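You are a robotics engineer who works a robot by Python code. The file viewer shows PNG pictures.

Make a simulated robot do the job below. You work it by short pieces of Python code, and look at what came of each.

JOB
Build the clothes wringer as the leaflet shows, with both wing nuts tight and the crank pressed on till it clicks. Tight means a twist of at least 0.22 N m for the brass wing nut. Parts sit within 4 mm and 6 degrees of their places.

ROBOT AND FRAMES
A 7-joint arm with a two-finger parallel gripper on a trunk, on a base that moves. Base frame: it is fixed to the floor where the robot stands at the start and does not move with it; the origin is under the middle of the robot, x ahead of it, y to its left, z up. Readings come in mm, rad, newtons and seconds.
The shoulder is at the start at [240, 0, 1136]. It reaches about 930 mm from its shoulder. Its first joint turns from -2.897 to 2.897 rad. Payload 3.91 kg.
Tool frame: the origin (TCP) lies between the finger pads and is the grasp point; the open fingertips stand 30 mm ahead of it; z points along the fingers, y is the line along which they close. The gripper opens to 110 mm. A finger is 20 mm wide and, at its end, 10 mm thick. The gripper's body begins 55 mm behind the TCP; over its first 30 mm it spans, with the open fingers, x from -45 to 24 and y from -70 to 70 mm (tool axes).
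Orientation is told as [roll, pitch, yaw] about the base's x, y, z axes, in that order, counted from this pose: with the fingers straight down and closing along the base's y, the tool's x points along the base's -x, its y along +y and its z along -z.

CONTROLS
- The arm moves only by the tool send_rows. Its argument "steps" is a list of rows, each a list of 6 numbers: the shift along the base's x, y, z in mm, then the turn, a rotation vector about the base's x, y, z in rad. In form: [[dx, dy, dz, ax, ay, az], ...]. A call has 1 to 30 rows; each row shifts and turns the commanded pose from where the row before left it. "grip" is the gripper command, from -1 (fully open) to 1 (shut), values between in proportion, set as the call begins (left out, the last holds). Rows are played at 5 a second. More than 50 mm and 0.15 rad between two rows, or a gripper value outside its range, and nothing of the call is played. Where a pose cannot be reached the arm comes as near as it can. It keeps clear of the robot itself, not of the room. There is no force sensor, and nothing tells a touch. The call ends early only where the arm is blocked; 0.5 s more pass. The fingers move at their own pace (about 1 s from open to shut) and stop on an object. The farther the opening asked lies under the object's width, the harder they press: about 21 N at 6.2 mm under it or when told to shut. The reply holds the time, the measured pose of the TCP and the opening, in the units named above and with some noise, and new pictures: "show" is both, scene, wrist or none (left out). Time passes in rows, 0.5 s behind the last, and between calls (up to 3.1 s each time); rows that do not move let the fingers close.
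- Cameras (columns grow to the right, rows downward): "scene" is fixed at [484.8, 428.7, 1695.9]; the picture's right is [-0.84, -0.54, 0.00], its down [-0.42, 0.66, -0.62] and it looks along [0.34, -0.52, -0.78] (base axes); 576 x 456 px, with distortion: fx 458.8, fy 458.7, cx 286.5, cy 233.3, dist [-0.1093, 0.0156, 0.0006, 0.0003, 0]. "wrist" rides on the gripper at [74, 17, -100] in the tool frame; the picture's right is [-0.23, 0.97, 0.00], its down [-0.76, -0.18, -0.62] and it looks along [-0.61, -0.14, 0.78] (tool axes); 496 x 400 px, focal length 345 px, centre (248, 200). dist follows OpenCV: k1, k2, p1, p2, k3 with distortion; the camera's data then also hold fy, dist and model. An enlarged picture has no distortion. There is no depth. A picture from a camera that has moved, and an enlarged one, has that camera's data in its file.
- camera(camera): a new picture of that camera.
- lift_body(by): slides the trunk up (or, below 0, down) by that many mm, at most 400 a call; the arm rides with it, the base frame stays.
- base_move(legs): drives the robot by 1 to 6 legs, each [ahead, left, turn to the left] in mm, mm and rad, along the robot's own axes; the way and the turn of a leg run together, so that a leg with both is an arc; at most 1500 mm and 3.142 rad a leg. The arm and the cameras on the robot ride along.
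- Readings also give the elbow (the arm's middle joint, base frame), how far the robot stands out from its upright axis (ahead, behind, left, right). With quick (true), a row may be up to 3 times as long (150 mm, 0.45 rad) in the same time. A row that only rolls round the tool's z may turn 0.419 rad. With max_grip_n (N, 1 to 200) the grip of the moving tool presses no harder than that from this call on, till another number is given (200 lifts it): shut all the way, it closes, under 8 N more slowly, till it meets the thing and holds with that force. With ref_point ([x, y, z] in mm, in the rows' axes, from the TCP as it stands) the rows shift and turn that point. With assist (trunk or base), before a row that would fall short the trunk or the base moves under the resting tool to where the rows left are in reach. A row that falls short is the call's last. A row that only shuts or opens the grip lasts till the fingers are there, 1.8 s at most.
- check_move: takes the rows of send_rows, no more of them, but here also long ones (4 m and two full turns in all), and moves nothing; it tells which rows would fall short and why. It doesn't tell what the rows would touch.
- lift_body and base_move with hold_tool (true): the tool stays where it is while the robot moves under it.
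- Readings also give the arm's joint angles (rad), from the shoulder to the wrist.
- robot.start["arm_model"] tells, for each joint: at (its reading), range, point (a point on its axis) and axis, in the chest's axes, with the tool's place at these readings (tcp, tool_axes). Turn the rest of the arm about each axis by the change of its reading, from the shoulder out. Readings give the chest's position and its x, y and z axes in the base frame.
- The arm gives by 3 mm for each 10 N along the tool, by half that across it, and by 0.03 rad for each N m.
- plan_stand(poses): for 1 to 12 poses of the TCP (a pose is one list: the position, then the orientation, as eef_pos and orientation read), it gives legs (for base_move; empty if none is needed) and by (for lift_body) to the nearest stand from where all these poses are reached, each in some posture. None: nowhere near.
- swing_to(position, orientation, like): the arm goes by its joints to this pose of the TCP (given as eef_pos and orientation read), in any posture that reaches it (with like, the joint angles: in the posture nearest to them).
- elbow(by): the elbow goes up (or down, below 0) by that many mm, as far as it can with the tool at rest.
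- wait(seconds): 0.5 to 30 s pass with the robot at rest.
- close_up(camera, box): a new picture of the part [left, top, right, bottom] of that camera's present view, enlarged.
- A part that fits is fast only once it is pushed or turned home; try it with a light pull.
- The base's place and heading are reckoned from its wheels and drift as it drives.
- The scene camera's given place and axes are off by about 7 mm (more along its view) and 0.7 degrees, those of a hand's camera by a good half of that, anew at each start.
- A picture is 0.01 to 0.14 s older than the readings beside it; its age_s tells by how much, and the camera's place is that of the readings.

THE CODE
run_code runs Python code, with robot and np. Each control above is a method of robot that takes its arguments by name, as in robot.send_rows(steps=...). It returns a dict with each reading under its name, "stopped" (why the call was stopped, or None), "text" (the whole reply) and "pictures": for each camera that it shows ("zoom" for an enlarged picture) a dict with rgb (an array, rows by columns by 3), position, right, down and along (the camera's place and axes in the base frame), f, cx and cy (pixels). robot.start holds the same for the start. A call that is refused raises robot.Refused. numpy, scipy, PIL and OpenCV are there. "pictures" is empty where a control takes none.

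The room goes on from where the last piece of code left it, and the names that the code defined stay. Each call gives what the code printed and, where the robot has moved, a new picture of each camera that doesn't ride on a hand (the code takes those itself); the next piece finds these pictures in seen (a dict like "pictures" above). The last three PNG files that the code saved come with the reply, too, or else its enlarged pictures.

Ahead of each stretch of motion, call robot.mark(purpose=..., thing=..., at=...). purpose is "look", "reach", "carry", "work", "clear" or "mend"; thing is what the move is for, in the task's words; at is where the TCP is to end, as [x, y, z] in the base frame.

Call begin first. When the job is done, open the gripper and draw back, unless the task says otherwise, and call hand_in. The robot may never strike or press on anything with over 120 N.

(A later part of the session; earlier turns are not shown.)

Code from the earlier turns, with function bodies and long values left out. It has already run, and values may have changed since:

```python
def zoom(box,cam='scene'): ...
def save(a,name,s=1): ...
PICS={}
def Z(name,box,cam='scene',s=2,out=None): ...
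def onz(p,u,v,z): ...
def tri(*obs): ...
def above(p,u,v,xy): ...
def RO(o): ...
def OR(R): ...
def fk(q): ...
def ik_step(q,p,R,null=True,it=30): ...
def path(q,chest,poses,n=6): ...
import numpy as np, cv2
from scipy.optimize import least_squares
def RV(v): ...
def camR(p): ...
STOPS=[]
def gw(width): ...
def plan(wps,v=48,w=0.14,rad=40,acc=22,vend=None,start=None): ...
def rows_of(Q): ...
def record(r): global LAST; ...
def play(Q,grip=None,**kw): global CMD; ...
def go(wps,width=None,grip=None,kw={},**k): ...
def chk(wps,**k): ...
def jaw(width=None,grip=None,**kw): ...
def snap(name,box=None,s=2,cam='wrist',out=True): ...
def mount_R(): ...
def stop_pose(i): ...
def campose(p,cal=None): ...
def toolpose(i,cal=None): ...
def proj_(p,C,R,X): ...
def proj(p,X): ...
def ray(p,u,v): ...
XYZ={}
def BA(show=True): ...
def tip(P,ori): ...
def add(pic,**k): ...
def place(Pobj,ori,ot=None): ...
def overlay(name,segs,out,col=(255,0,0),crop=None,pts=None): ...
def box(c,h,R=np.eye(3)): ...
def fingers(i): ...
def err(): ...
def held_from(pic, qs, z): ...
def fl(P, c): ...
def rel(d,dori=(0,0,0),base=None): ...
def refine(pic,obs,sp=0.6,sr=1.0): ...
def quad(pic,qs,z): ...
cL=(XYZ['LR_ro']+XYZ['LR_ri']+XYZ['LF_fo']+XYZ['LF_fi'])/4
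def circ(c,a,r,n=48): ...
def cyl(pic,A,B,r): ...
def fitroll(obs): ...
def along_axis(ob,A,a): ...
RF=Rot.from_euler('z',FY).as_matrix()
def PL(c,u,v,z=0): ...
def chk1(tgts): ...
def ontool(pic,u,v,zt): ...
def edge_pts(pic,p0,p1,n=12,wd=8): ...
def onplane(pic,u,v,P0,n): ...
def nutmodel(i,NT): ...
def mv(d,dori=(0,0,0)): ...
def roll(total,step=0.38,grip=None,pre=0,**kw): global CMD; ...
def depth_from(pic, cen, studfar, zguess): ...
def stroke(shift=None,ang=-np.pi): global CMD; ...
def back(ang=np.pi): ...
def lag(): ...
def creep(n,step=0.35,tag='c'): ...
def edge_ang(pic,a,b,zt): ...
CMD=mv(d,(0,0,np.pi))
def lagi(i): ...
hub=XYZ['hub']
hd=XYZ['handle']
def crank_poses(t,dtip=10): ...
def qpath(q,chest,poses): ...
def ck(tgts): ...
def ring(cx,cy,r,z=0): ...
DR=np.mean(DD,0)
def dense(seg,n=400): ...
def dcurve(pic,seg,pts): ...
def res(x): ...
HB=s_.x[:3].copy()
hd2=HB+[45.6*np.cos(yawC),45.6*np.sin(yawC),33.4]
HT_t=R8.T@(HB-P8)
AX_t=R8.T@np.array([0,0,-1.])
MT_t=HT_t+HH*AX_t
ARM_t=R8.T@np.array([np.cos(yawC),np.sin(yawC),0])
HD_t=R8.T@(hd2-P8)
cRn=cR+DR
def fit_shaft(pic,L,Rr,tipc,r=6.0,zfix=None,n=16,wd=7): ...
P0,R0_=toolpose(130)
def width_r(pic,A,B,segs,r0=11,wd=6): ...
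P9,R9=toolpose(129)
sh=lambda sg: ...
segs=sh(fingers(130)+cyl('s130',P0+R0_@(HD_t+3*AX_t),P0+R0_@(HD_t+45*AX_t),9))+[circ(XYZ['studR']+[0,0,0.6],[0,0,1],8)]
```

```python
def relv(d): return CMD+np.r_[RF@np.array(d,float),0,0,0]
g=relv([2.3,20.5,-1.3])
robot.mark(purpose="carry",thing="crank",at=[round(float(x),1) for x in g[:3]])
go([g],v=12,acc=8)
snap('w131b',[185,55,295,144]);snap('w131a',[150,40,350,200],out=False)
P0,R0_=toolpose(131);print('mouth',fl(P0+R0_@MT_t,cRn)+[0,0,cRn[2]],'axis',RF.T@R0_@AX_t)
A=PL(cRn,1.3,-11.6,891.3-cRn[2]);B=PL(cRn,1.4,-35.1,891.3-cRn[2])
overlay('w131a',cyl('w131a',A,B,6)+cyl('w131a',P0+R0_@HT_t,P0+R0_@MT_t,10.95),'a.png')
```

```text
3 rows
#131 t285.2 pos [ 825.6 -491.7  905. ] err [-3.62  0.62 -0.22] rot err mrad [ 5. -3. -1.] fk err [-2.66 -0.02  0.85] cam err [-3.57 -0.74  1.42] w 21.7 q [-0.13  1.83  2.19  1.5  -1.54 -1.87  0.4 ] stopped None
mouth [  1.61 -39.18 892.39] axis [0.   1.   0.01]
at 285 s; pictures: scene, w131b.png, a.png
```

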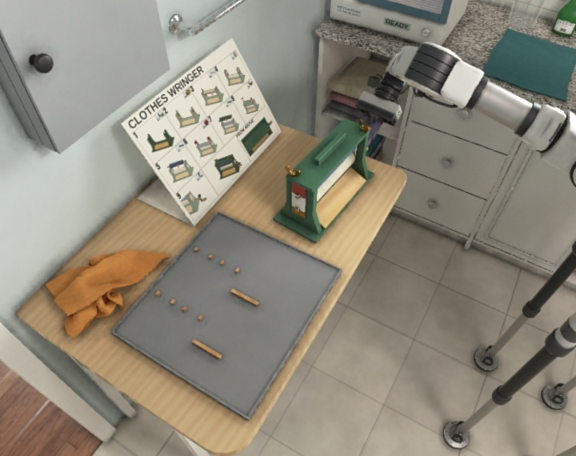

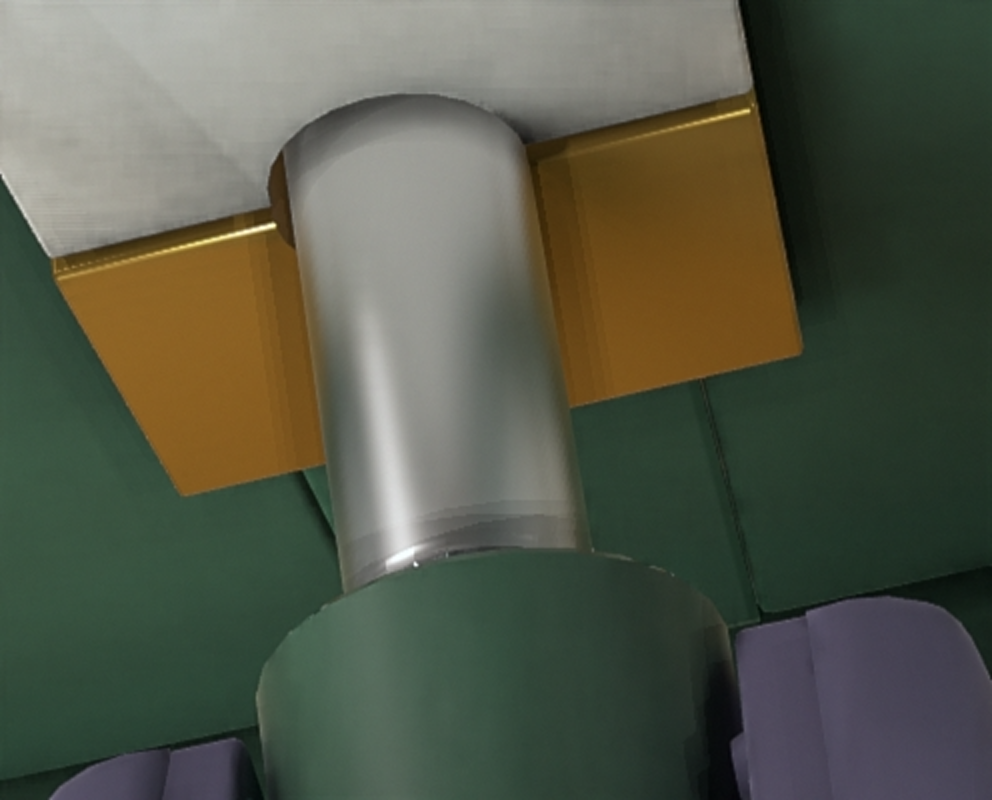

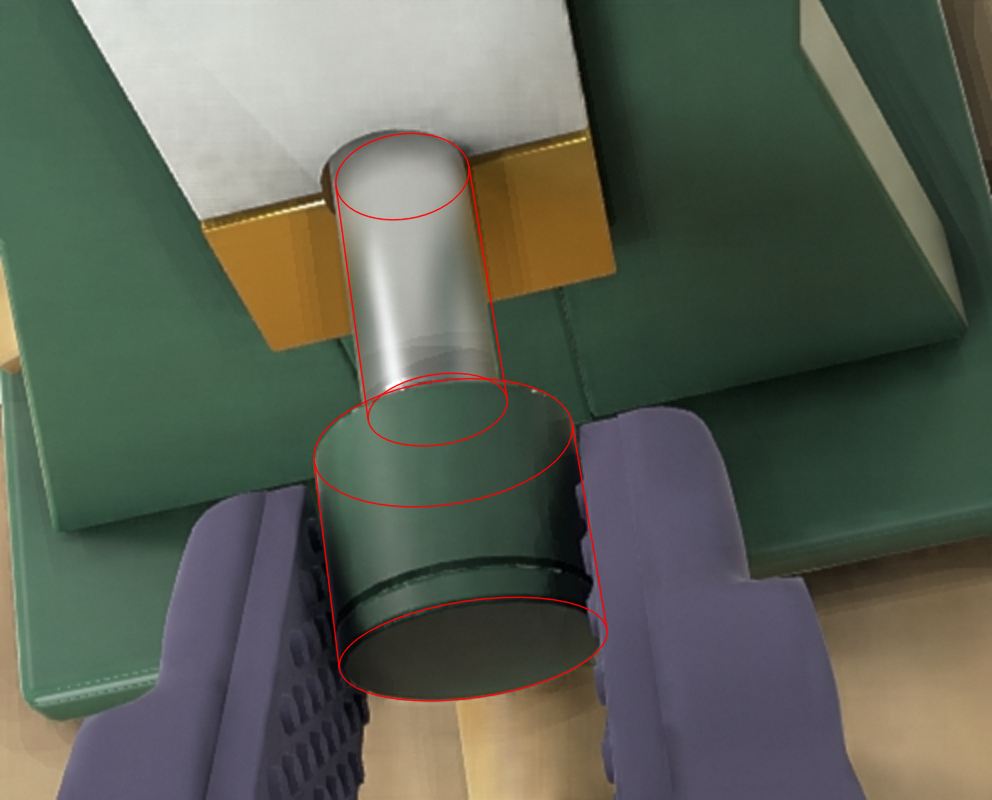

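```python
sx,_=fit_shaft('w131b',[(291,200),(340,560)],[(532,180),(586,520)],(470,640))
print('block',[fl(onz('w131b',*q,891.3),cRn).round(2) for q in ((54,259),(753,92))])
print('block130',[fl(onz('w130b',*q,891.3),cRn).round(2) for q in ((112,297),(790,128))])
print('mouth',fl(P0+R0_@MT_t,cRn)+[0,0,cRn[2]],'axis',(RF.T@R0_@AX_t*1000).round(1))
print(tri(('w130b',112,297),('w131b',54,259)),tri(('w130b',790,128),('w131b',753,92)))
```

```text
u 0.88 z 890.92 du 0.10 r 6.00 rms 1.49 tip [  0.6  -36.62 -77.85]
block [array([-17.45, -11.06, -77.47]), array([ 18.25, -11.01, -77.47])]
block130 [array([-17.23, -10.53, -77.47]), array([ 18.66, -10.52, -77.47])]
mouth [  1.61 -39.18 892.39] axis [   1.7 1000.     6. ]
(array([ 811.62, -432.94,  895.15]), array([0.06, 0.06])) (array([ 846.29, -435.1 ,  895.07]), array([0.16, 0.16]))
at 285 s; pictures: none, as the robot has not moved
```

```python
g1=relv([-0.7,1.8,-1.2]);g=relv([-0.7,9,-1.2])
robot.mark(purpose="work",thing="crank",at=[round(float(x),1) for x in relv([-0.7,22,-1.2])[:3]])
go([g1,g],v=3,acc=3,rad=1)
def lookc(tag):
    i=len(STOPS)-1;nm='w%d'%i;snap(nm+'a',[150,60,350,220],out=False);P,R=toolpose(i)
    print('mouth (if unmoved in hand)',fl(P+R@MT_t,cRn)+[0,0,cRn[2]],'axis',(RF.T@R@AX_t*1000).round(1))
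    overlay(nm+'a',[circ(P+R@HT_t,R@AX_t,10.95),circ(P+R@MT_t,R@AX_t,10.95),[PL(cRn,-17.4,-10.8,891.3-cRn[2]),PL(cRn,18.4,-10.8,891.3-cRn[2])]],'a.png')
lookc('')
```

```text
4 rows
#132 t286.3 pos [ 825.7 -483.6  903.5] err [-3.4  -0.31 -0.52] rot err mrad [ 5. -3. -1.] fk err [-1.87  0.41  0.7 ] cam err [-2.25 -1.87  0.52] w 21.7 q [-0.15  1.83  2.19  1.52 -1.53 -1.86  0.4 ] stopped None
mouth (if unmoved in hand) [  1.58 -30.76 890.79] axis [   1.6 1000.     6.2]
at 286 s; pictures: scene, a.png
```

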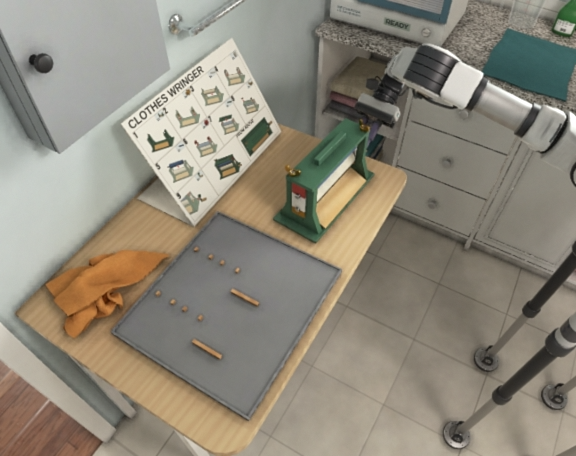

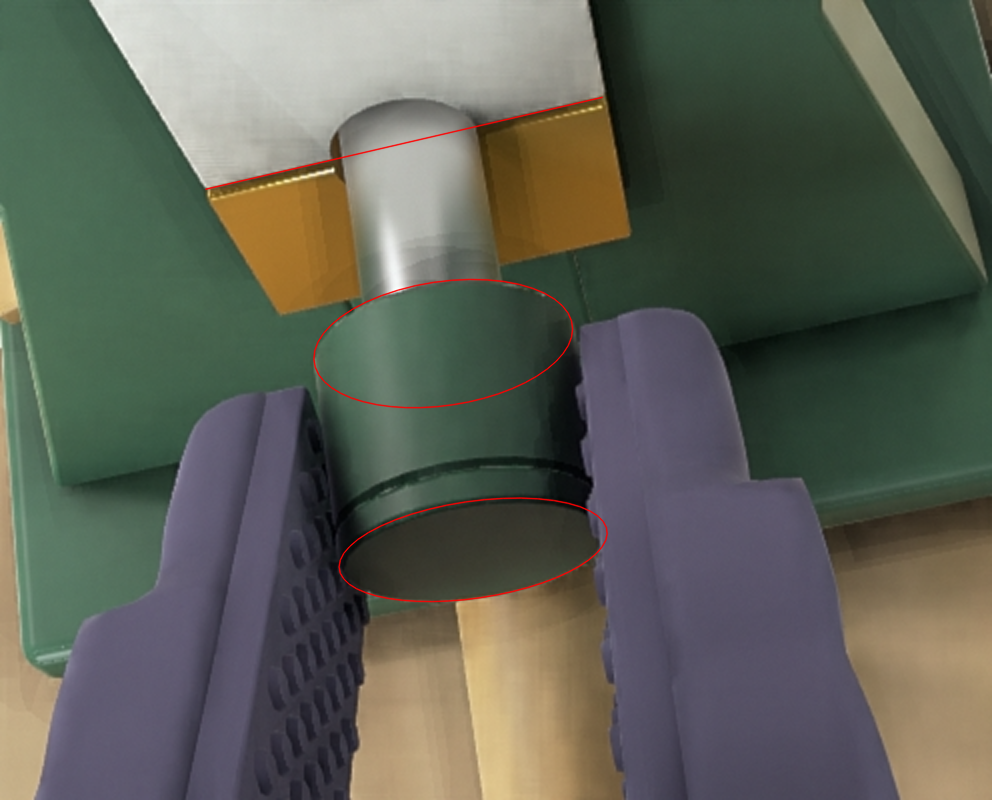

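```python
snap('s132',[310,85,410,185],cam='scene',out=False);snap('s132L',[275,165,335,225],cam='scene')
def crop(nm,b): return cv2.resize(PICS[nm]['rgb'][b[1]:b[3],b[0]:b[2]],None,fx=4,fy=4,interpolation=cv2.INTER_CUBIC)
b_=[200,250,350,430];save(np.hstack([crop('s130',b_),crop('s132',b_)]),'a.png',1)
```

```text
at 286 s; pictures: s132L.png, a.png
```

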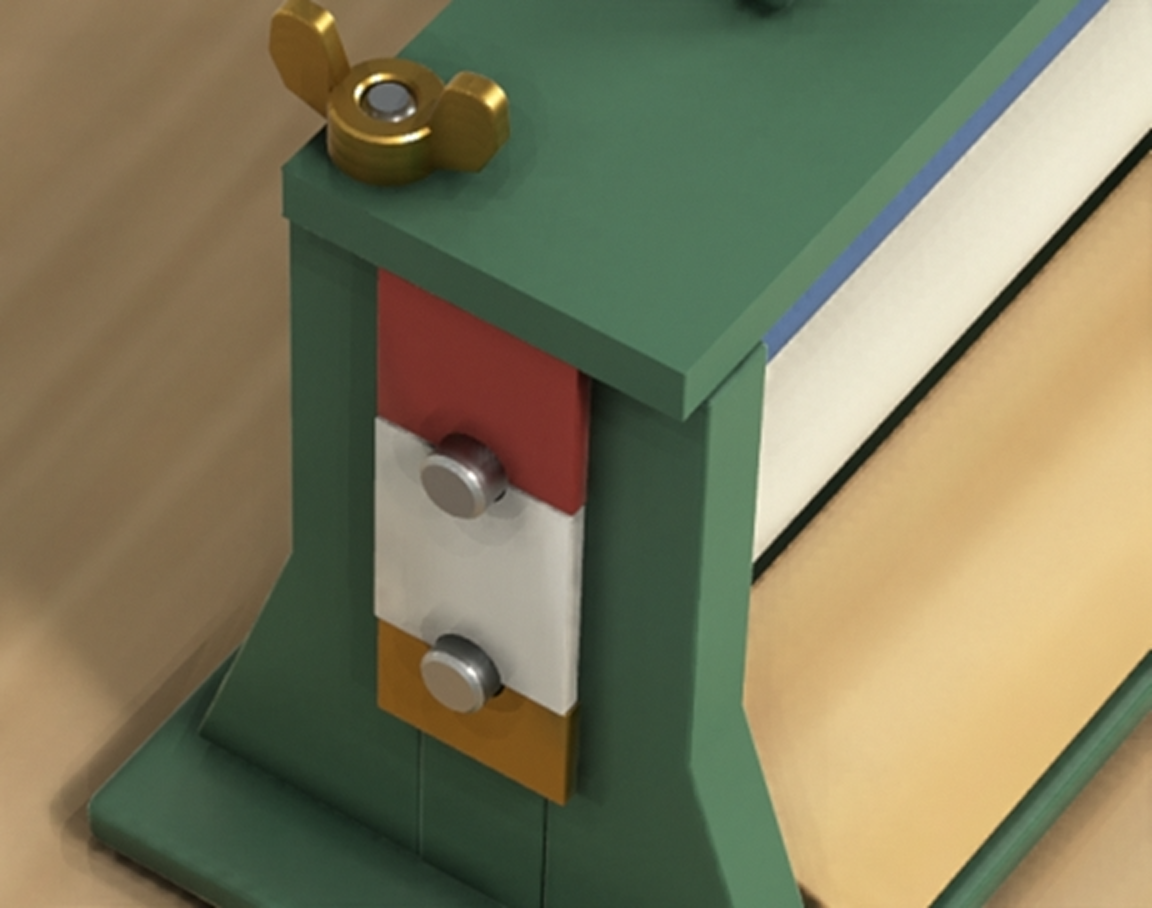

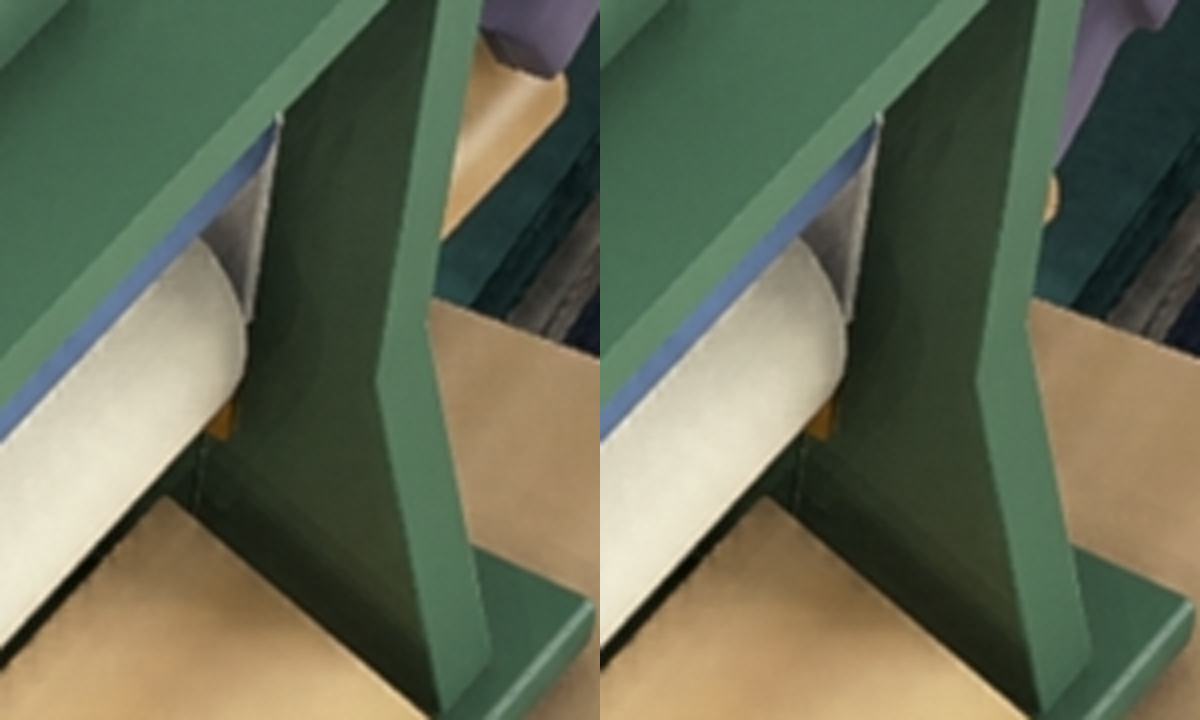

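```python
def flow(a,b,pts,win=21):
    A=cv2.cvtColor(PICS[a]['rgb'],cv2.COLOR_RGB2GRAY);B=cv2.cvtColor(PICS[b]['rgb'],cv2.COLOR_RGB2GRAY);p=np.float32(pts)/2
    q,st,e=cv2.calcOpticalFlowPyrLK(A,B,p,None,winSize=(win,win),maxLevel=2);return q*2
def along_v(a,b,pts,zs):
    q=flow(a,b,pts);return [ (RF.T@(onz(b,*qq,z)-onz(a,*pp,z)))[:2].round(2) for pp,qq,z in zip(pts,q,zs)]
def state():
    i=len(STOPS)-1;lookc('');snap('s%dL'%i,[275,165,335,225],cam='scene',out=False)
    d=along_v('s132L','s%dL'%i,[(452,682),(452,487),(685,375),(378,420),(568,712)],[892,932,979,945,892])
    print('white shaft',d[0],'blue',d[1],'frame',d[2],'blocks',d[3],d[4])
    q=flow('w132a','w%da'%i,[(470,280),(470,462),(440,598),(208,190),(604,98)]);print('hub px',(q[:3]-[(470,280),(470,462),(440,598)]).round(1).tolist())
go([relv([-0.2,10,0])],v=4,acc=3);state()
```

```text
3 rows
#133 t287.1 pos [ 825.9 -475.   904.2] err [-3.66 -1.7   0.18] rot err mrad [ 5. -3. -1.] fk err [-2.11 -0.85  0.84] cam err [-2.31 -2.26  0.02] w 21.7 q [-0.17  1.83  2.19  1.53 -1.52 -1.85  0.4 ] stopped None
mouth (if unmoved in hand) [  1.29 -21.92 891.01] axis [   1.6 1000.     5.3]
white shaft [-0.16  0.02] blue [-0.01 -0.  ] frame [0.   0.01] blocks [-0. -0.] [-0.   -0.01]
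hub px [[2.6, 1.2], [-6.3, 0.9], [0.7, 0.5]]
at 287 s; pictures: scene, a.png
```

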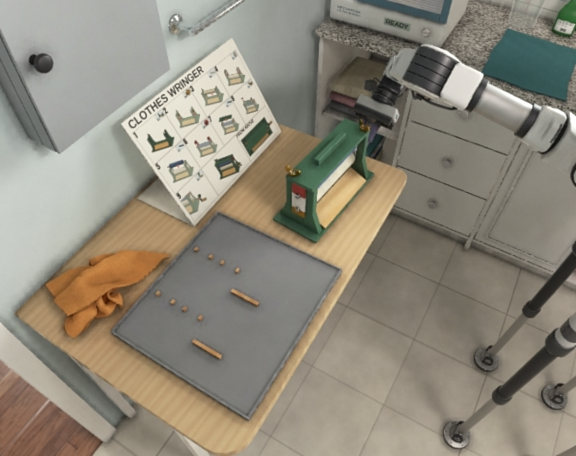

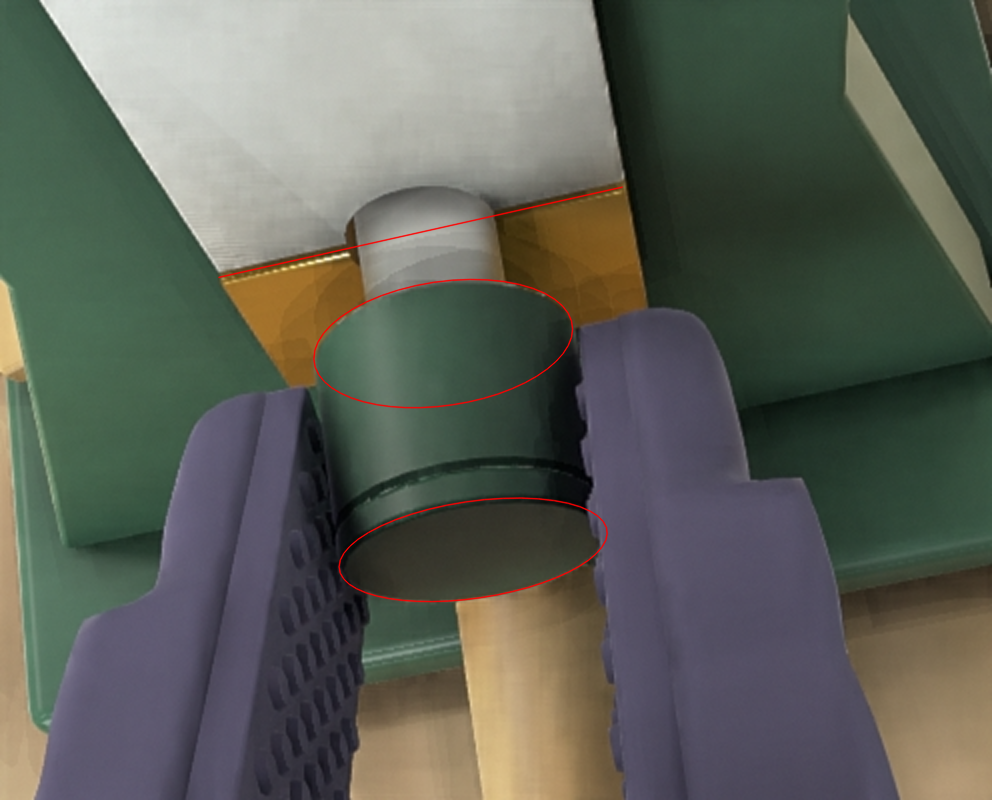

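```python
def gap():
    i=len(STOPS)-1;nm='w%dg'%i;snap(nm,[185,80,295,169],out=False);return nm
g133=gap()
go([relv([0,4,0])],v=2,acc=2);state();g134=gap()
save(np.hstack([PICS[g133]['rgb'],PICS[g134]['rgb']]),'b.png',1)
```

```text
3 rows
#134 t288.2 pos [ 826.  -471.1  904. ] err [-3.82 -1.79 -0.02] rot err mrad [ 4. -3. -0.] fk err [-3.41 -2.22  0.37] cam err [-3.87 -2.35  1.22] w 21.7 q [-0.18  1.84  2.19  1.54 -1.52 -1.85  0.4 ] stopped None
mouth (if unmoved in hand) [  0.43 -18.42 891.06] axis [   0.8 1000.     4.4]
white shaft [0.17 2.49] blue [0.17 0.3 ] frame [0.01 0.  ] blocks [0.22 0.2 ] [0.15 0.46]
hub px [[151.6, -63.1], [-3.9, -0.0], [1.1, 2.0]]
at 288 s; pictures: scene, a.png, b.png
```

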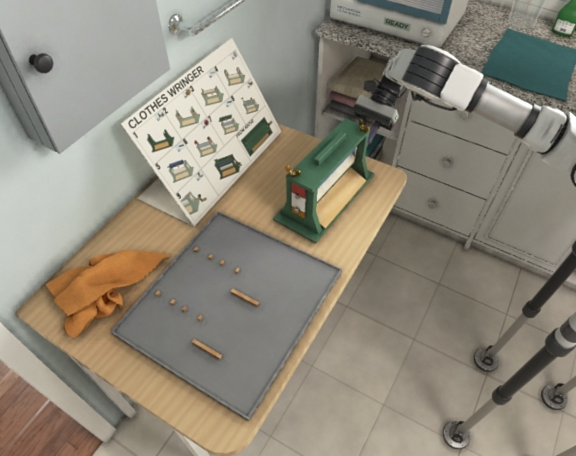

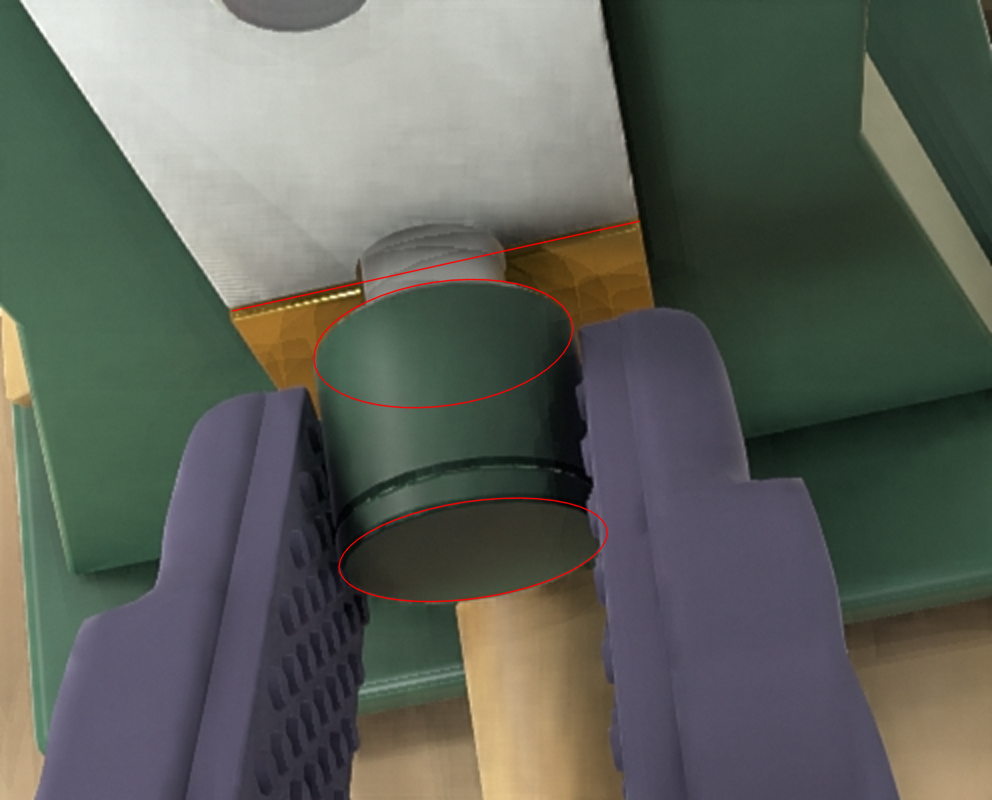

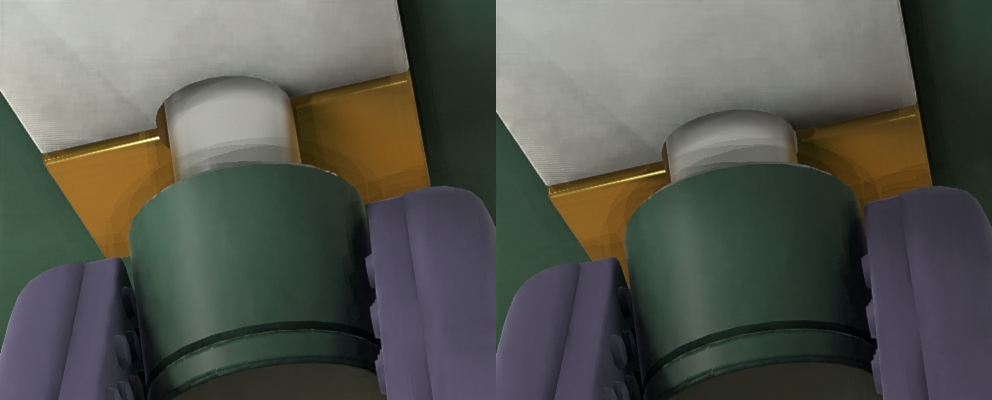

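```python
def hubgap(nm):
    # gap between the hub's mouth and the right block's face, from this picture alone
    i=PICS[nm]['stop'];P,R=toolpose(i);return P,R
go([relv([0,3.5,0])],v=2,acc=2);state();g135=gap()
save(np.hstack([PICS[g134]['rgb'],PICS[g135]['rgb']]),'b.png',1)
```

```text
2 rows
#135 t288.7 pos [ 827.  -470.6  904.5] err [-3.05 -4.79  0.48] rot err mrad [ 3. -2.  1.] fk err [-2.69 -4.85  0.85] cam err [-4.4  -4.65  0.82] w 21.7 q [-0.19  1.84  2.19  1.54 -1.52 -1.85  0.4 ] stopped None
mouth (if unmoved in hand) [  0.98 -17.69 891.27] axis [  -0.7 1000.     2.9]
white shaft [0.3  3.17] blue [0.21 0.52] frame [0.01 0.  ] blocks [0.24 0.68] [0.15 0.89]
hub px [[135.9, -59.0], [-4.0, 0.0], [1.1, 1.8]]
at 289 s; pictures: scene, a.png, b.png
```

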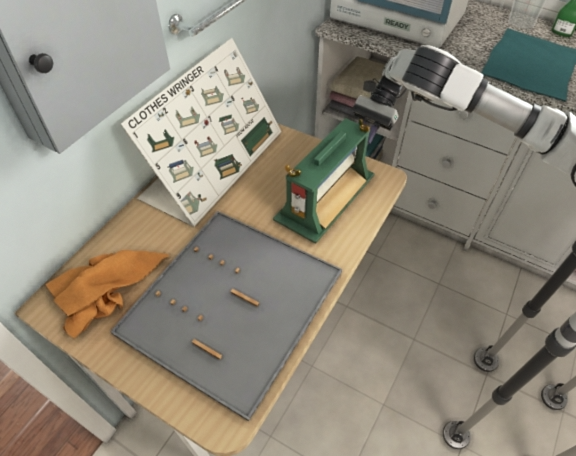

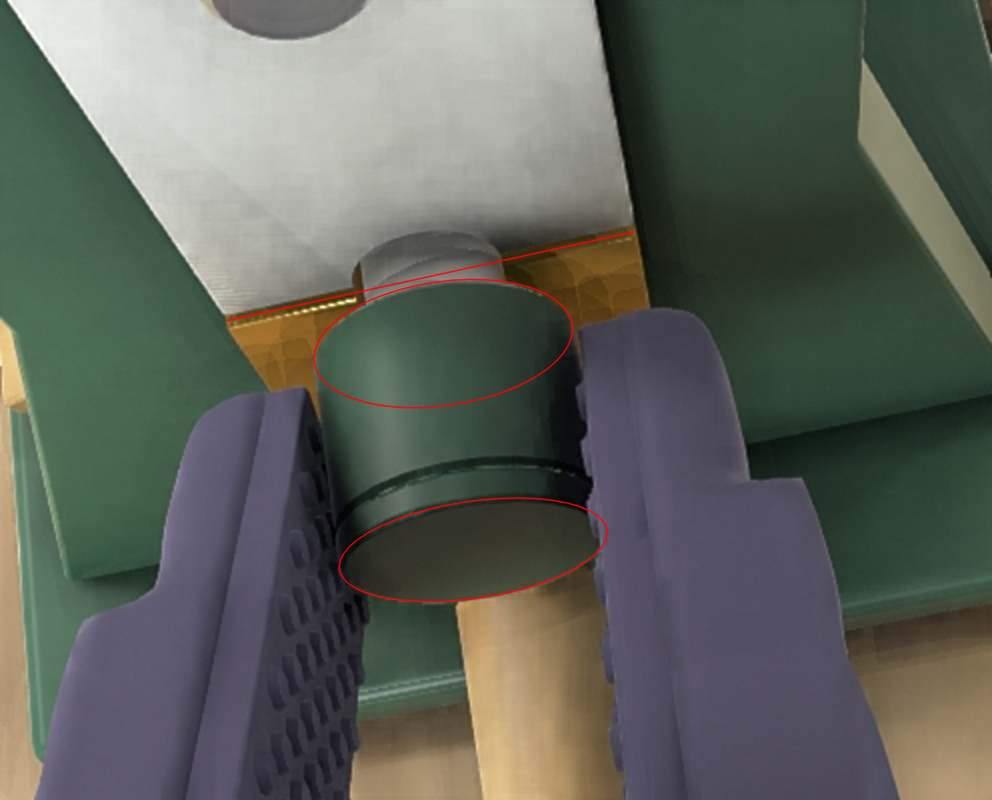

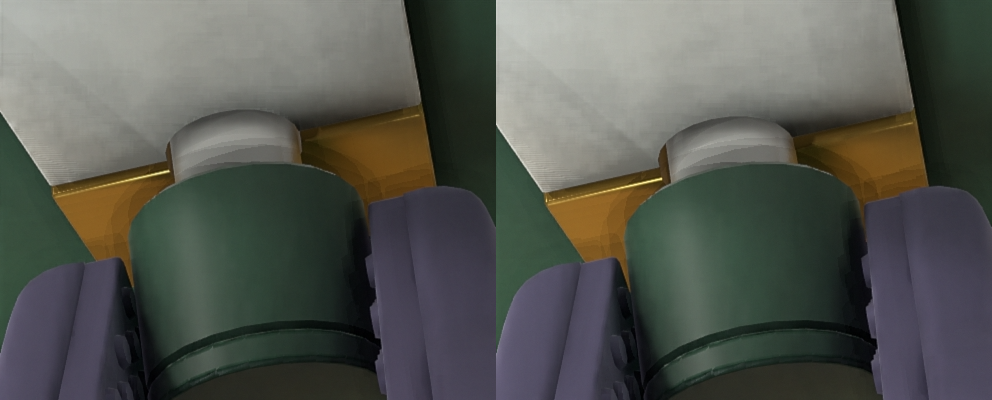

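```python
go([relv([0,2.0,0])],v=2,acc=2);state();g136=gap()
save(np.hstack([PICS[g135]['rgb'],PICS[g136]['rgb']]),'b.png',1)
```

```text
1 rows
#136 t289.2 pos [ 827.  -470.5  904.8] err [-3.18 -6.68  0.78] rot err mrad [-3. -1. -2.] fk err [-3.85 -6.37  0.6 ] cam err [-2.03 -7.14  1.52] w 21.7 q [-0.19  1.84  2.19  1.55 -1.52 -1.85  0.41] stopped None
mouth (if unmoved in hand) [  1.42 -17.85 891.3 ] axis [   2.  1000.    -2.7]
white shaft [0.31 3.18] blue [0.27 0.52] frame [0.01 0.01] blocks [0.22 0.78] [0.14 0.89]
hub px [[141.6, -60.1], [-18.3, 3.6], [1.2, 2.2]]
at 289 s; pictures: scene, a.png, b.png
```

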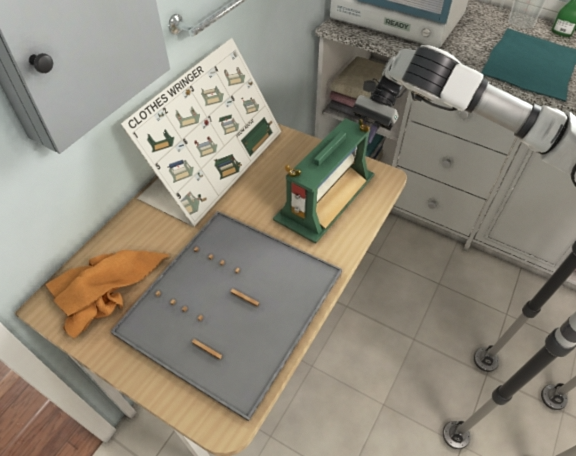

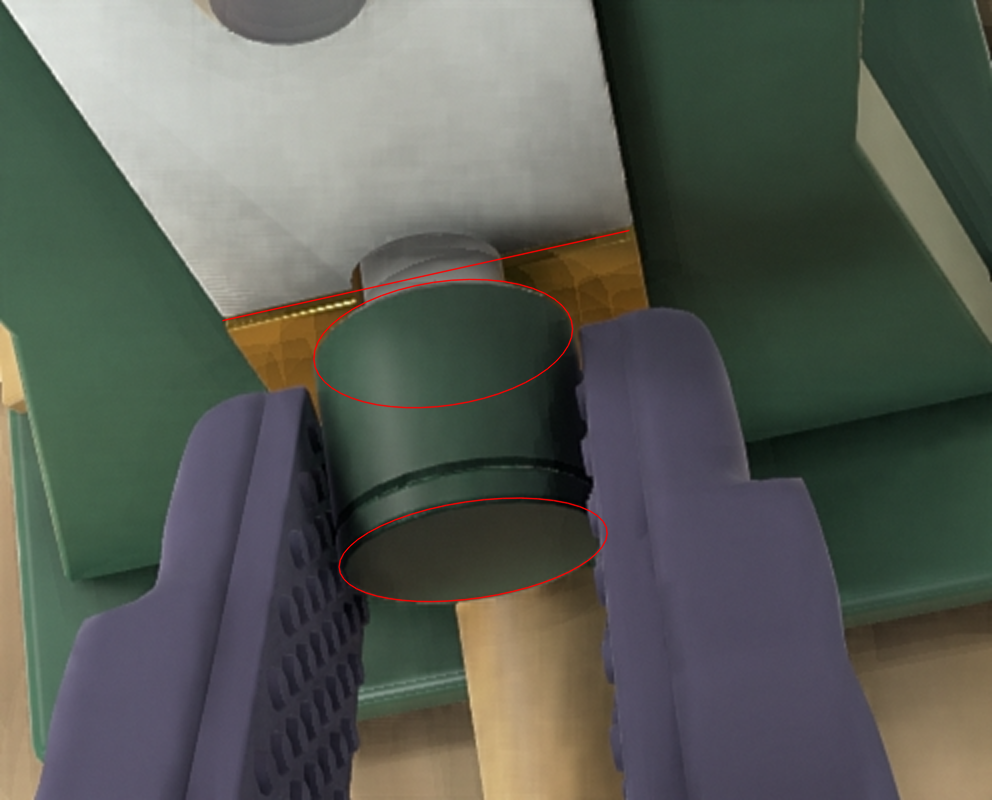

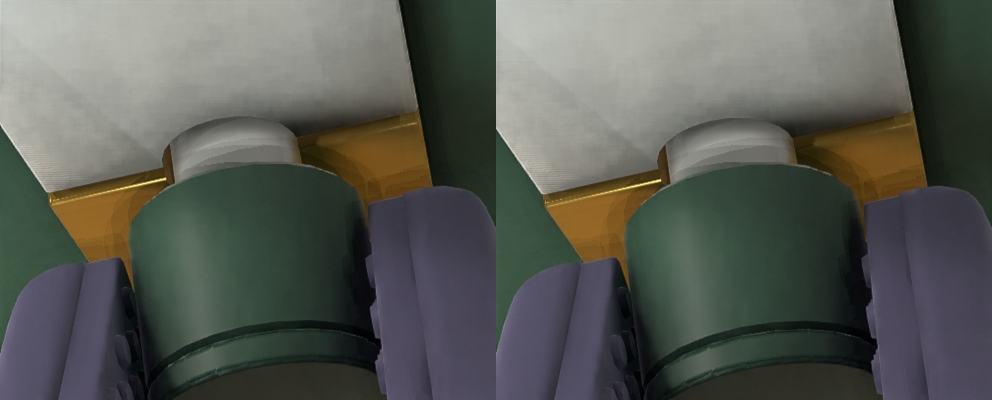

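```python
g=relv([0,-15,0])
robot.mark(purpose="work",thing="crank",at=[round(float(x),1) for x in g[:3]])
go([g],v=4,acc=3);state();g137=gap()
save(np.hstack([PICS[g136]['rgb'],PICS[g137]['rgb']]),'b.png',1)
save(np.hstack([PICS['s136L']['rgb'][150:420,130:380],PICS['s137L']['rgb'][150:420,130:380]]),'c.png',2)
```

```text
5 rows
#137 t290.5 pos [ 826.7 -474.7  903.9] err [-2.5   4.09 -0.12] rot err mrad [ 9. -3.  2.] fk err [-3.67  3.92 -0.26] cam err [-3.65  3.23  0.22] w 21.7 q [-0.17  1.83  2.2   1.53 -1.52 -1.85  0.4 ] stopped None
mouth (if unmoved in hand) [  0.64 -21.84 890.79] axis [  -1.4 1000.     8.9]
white shaft [-0.12 -1.46] blue [ 0.17 -0.13] frame [0.01 0.  ] blocks [ 0.21 -0.06] [0.13 0.23]
hub px [[3.1, 2.2], [-6.9, 0.1], [1.8, 3.4]]
at 291 s; pictures: scene, a.png, b.png, c.png
```

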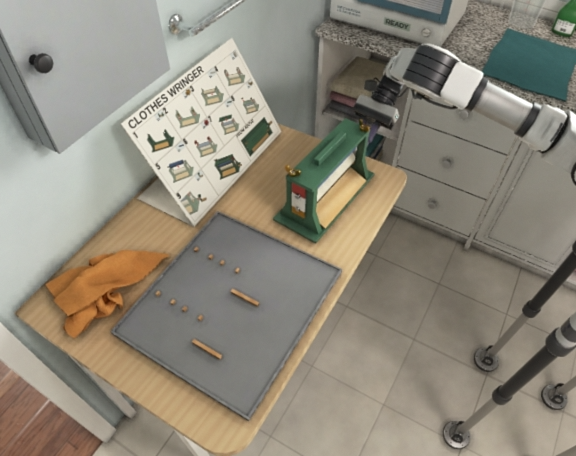

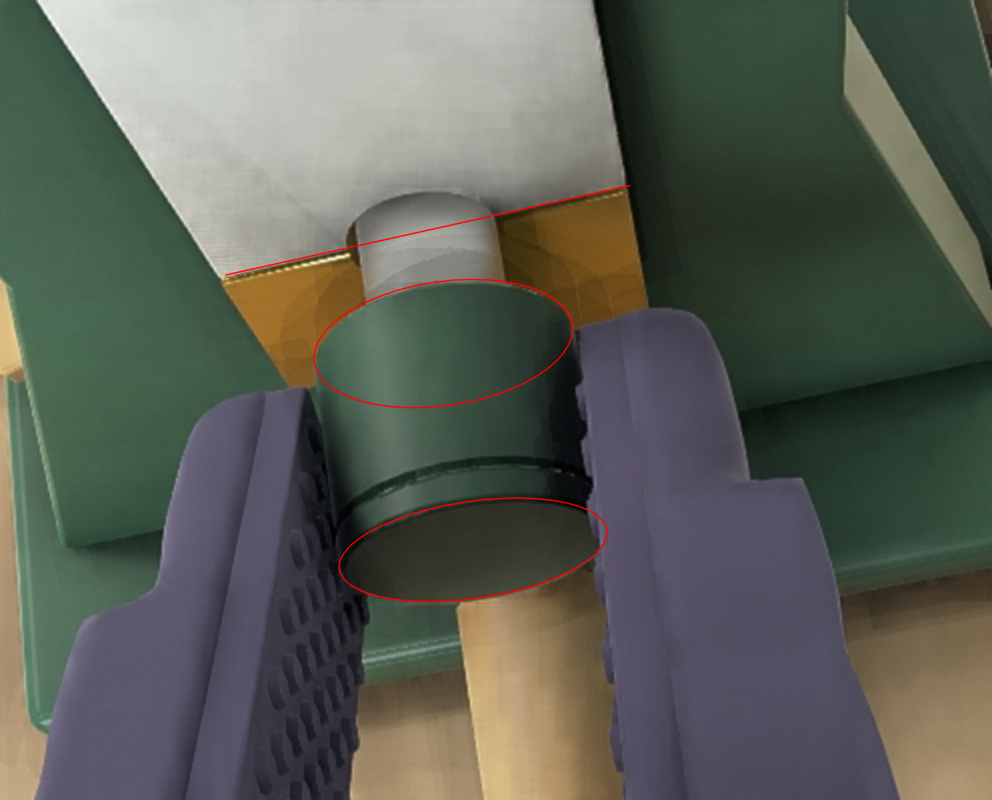

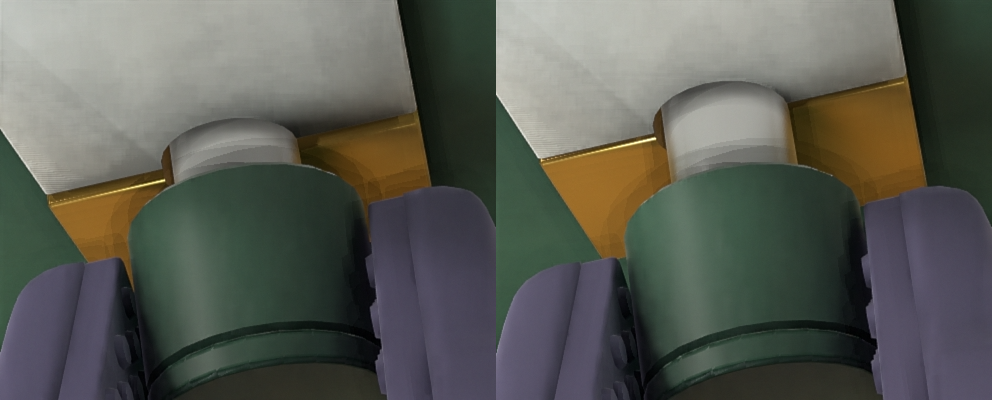

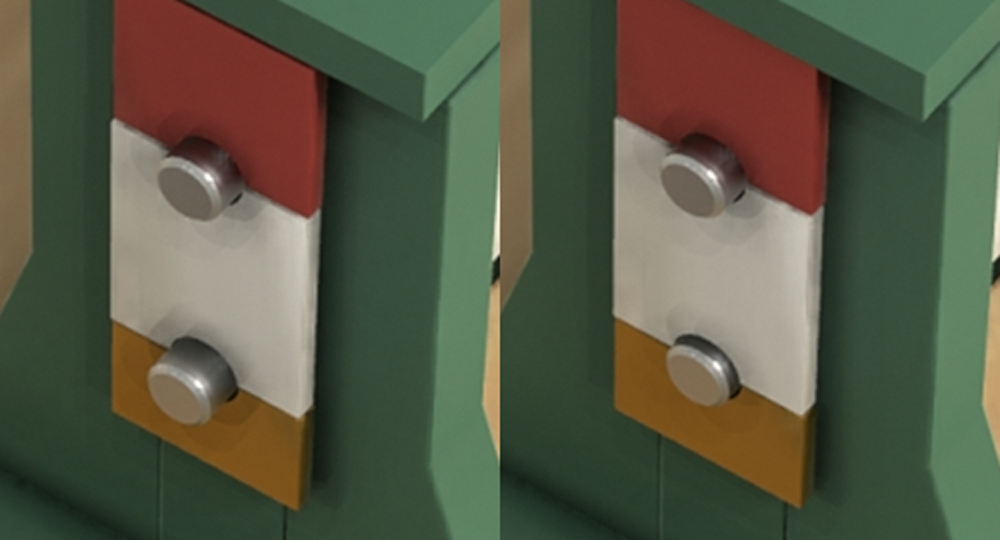

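```python
g=relv([0,7.8,0])
robot.mark(purpose="work",thing="crank",at=[round(float(x),1) for x in g[:3]])
go([g],v=3,acc=2);state()
zt_=RO(CMD[3:])[:,2]
Wr=[CMD+np.r_[-60*zt_,0,0,0],np.r_[770,-560,1010,0,0.6,-1.5]];chk(Wr)
```

```text
3 rows
#138 t291.5 pos [ 826.  -472.6  904. ] err [-3.71 -1.6  -0.02] rot err mrad [ 4. -3.  1.] fk err [-3.96 -1.72  0.42] cam err [-3.26 -3.96 -0.28] w 21.7 q [-0.18  1.83  2.2   1.54 -1.52 -1.85  0.4 ] stopped None
mouth (if unmoved in hand) [  0.53 -20.28 890.72] axis [  -0.3 1000.     4.9]
white shaft [0.28 0.77] blue [ 0.15 -0.05] frame [0.01 0.01] blocks [0.18 0.08] [0.14 0.29]
hub px [[138.1, -72.6], [-17.9, 2.7], [2.4, 3.5]]
7 every row is in reach
at 292 s; pictures: scene, a.png
```

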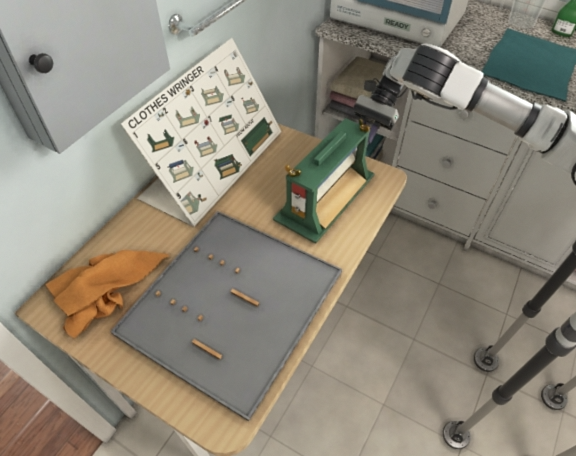

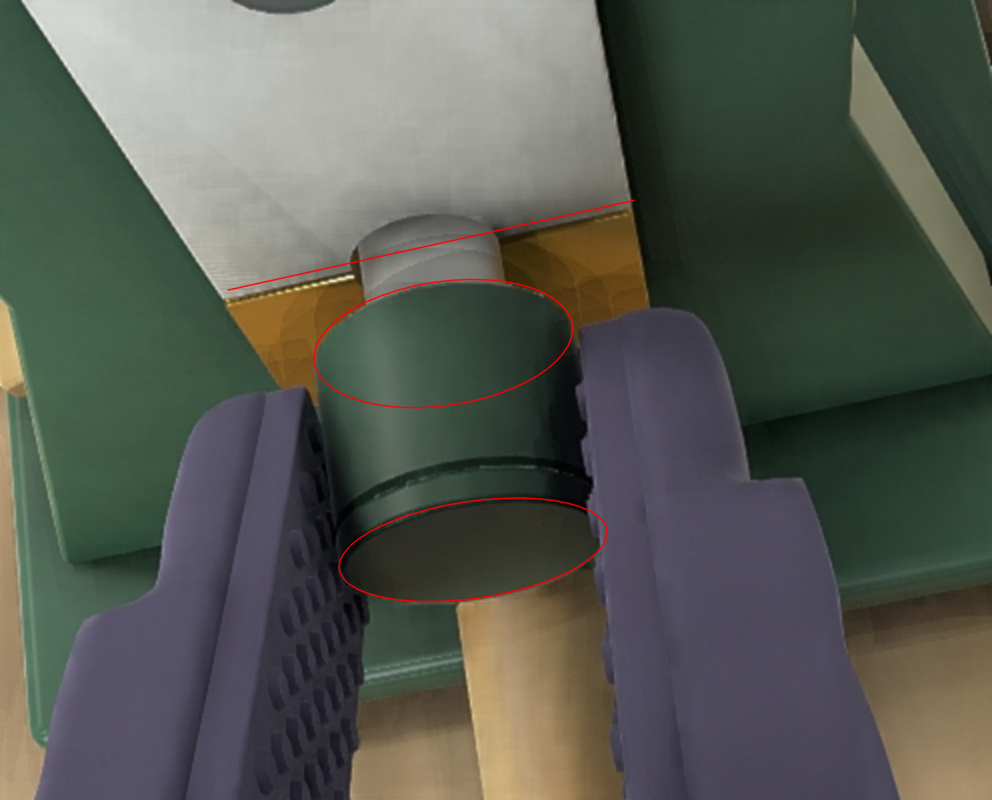

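```python
g=CMD+np.r_[-120*zt_,0,0,0];print(ck([g]))
robot.mark(purpose="clear",thing="crank",at=[round(float(x),1) for x in g[:3]])
jaw(50);go([g],width=80,v=35)
snap('w140');snap('s140',[262,95,382,225],cam='scene');snap('s140L',[275,165,335,225],cam='scene',out=False)
print(along_v('s132L','s140L',[(452,682),(452,487),(685,375),(378,420),(568,712)],[892,932,979,945,892]))
snap('w140a',[150,0,350,130])
```

```text
every row is in reach
#139 t292.3 pos [ 826.  -470.2  904.8] err [-3.71  0.8   0.78] rot err mrad [ 4. -3.  3.] fk err [-3.45  0.18  0.39] cam err [-2.56 -0.56 -0.18] w 50.3 q [-0.18  1.83  2.2   1.54 -1.52 -1.85  0.4 ] stopped None
6 rows
#140 t293.9 pos [ 821.4 -567.1  975.5] err [-2.05  0.54  0.61] rot err mrad [ 4. -3.  3.] fk err [-2.35  1.12  1.73] cam err [-2.6  -0.02  1.46] w 80.4 q [ 0.    1.88  2.11  1.39 -1.63 -2.    0.43] stopped None
[array([0.35, 0.91]), array([ 0.16, -0.05]), array([-0.01, -0.  ]), array([0.17, 0.1 ]), array([0.14, 0.3 ])]
at 294 s; pictures: scene, w140.png, s140.png, w140a.png
```

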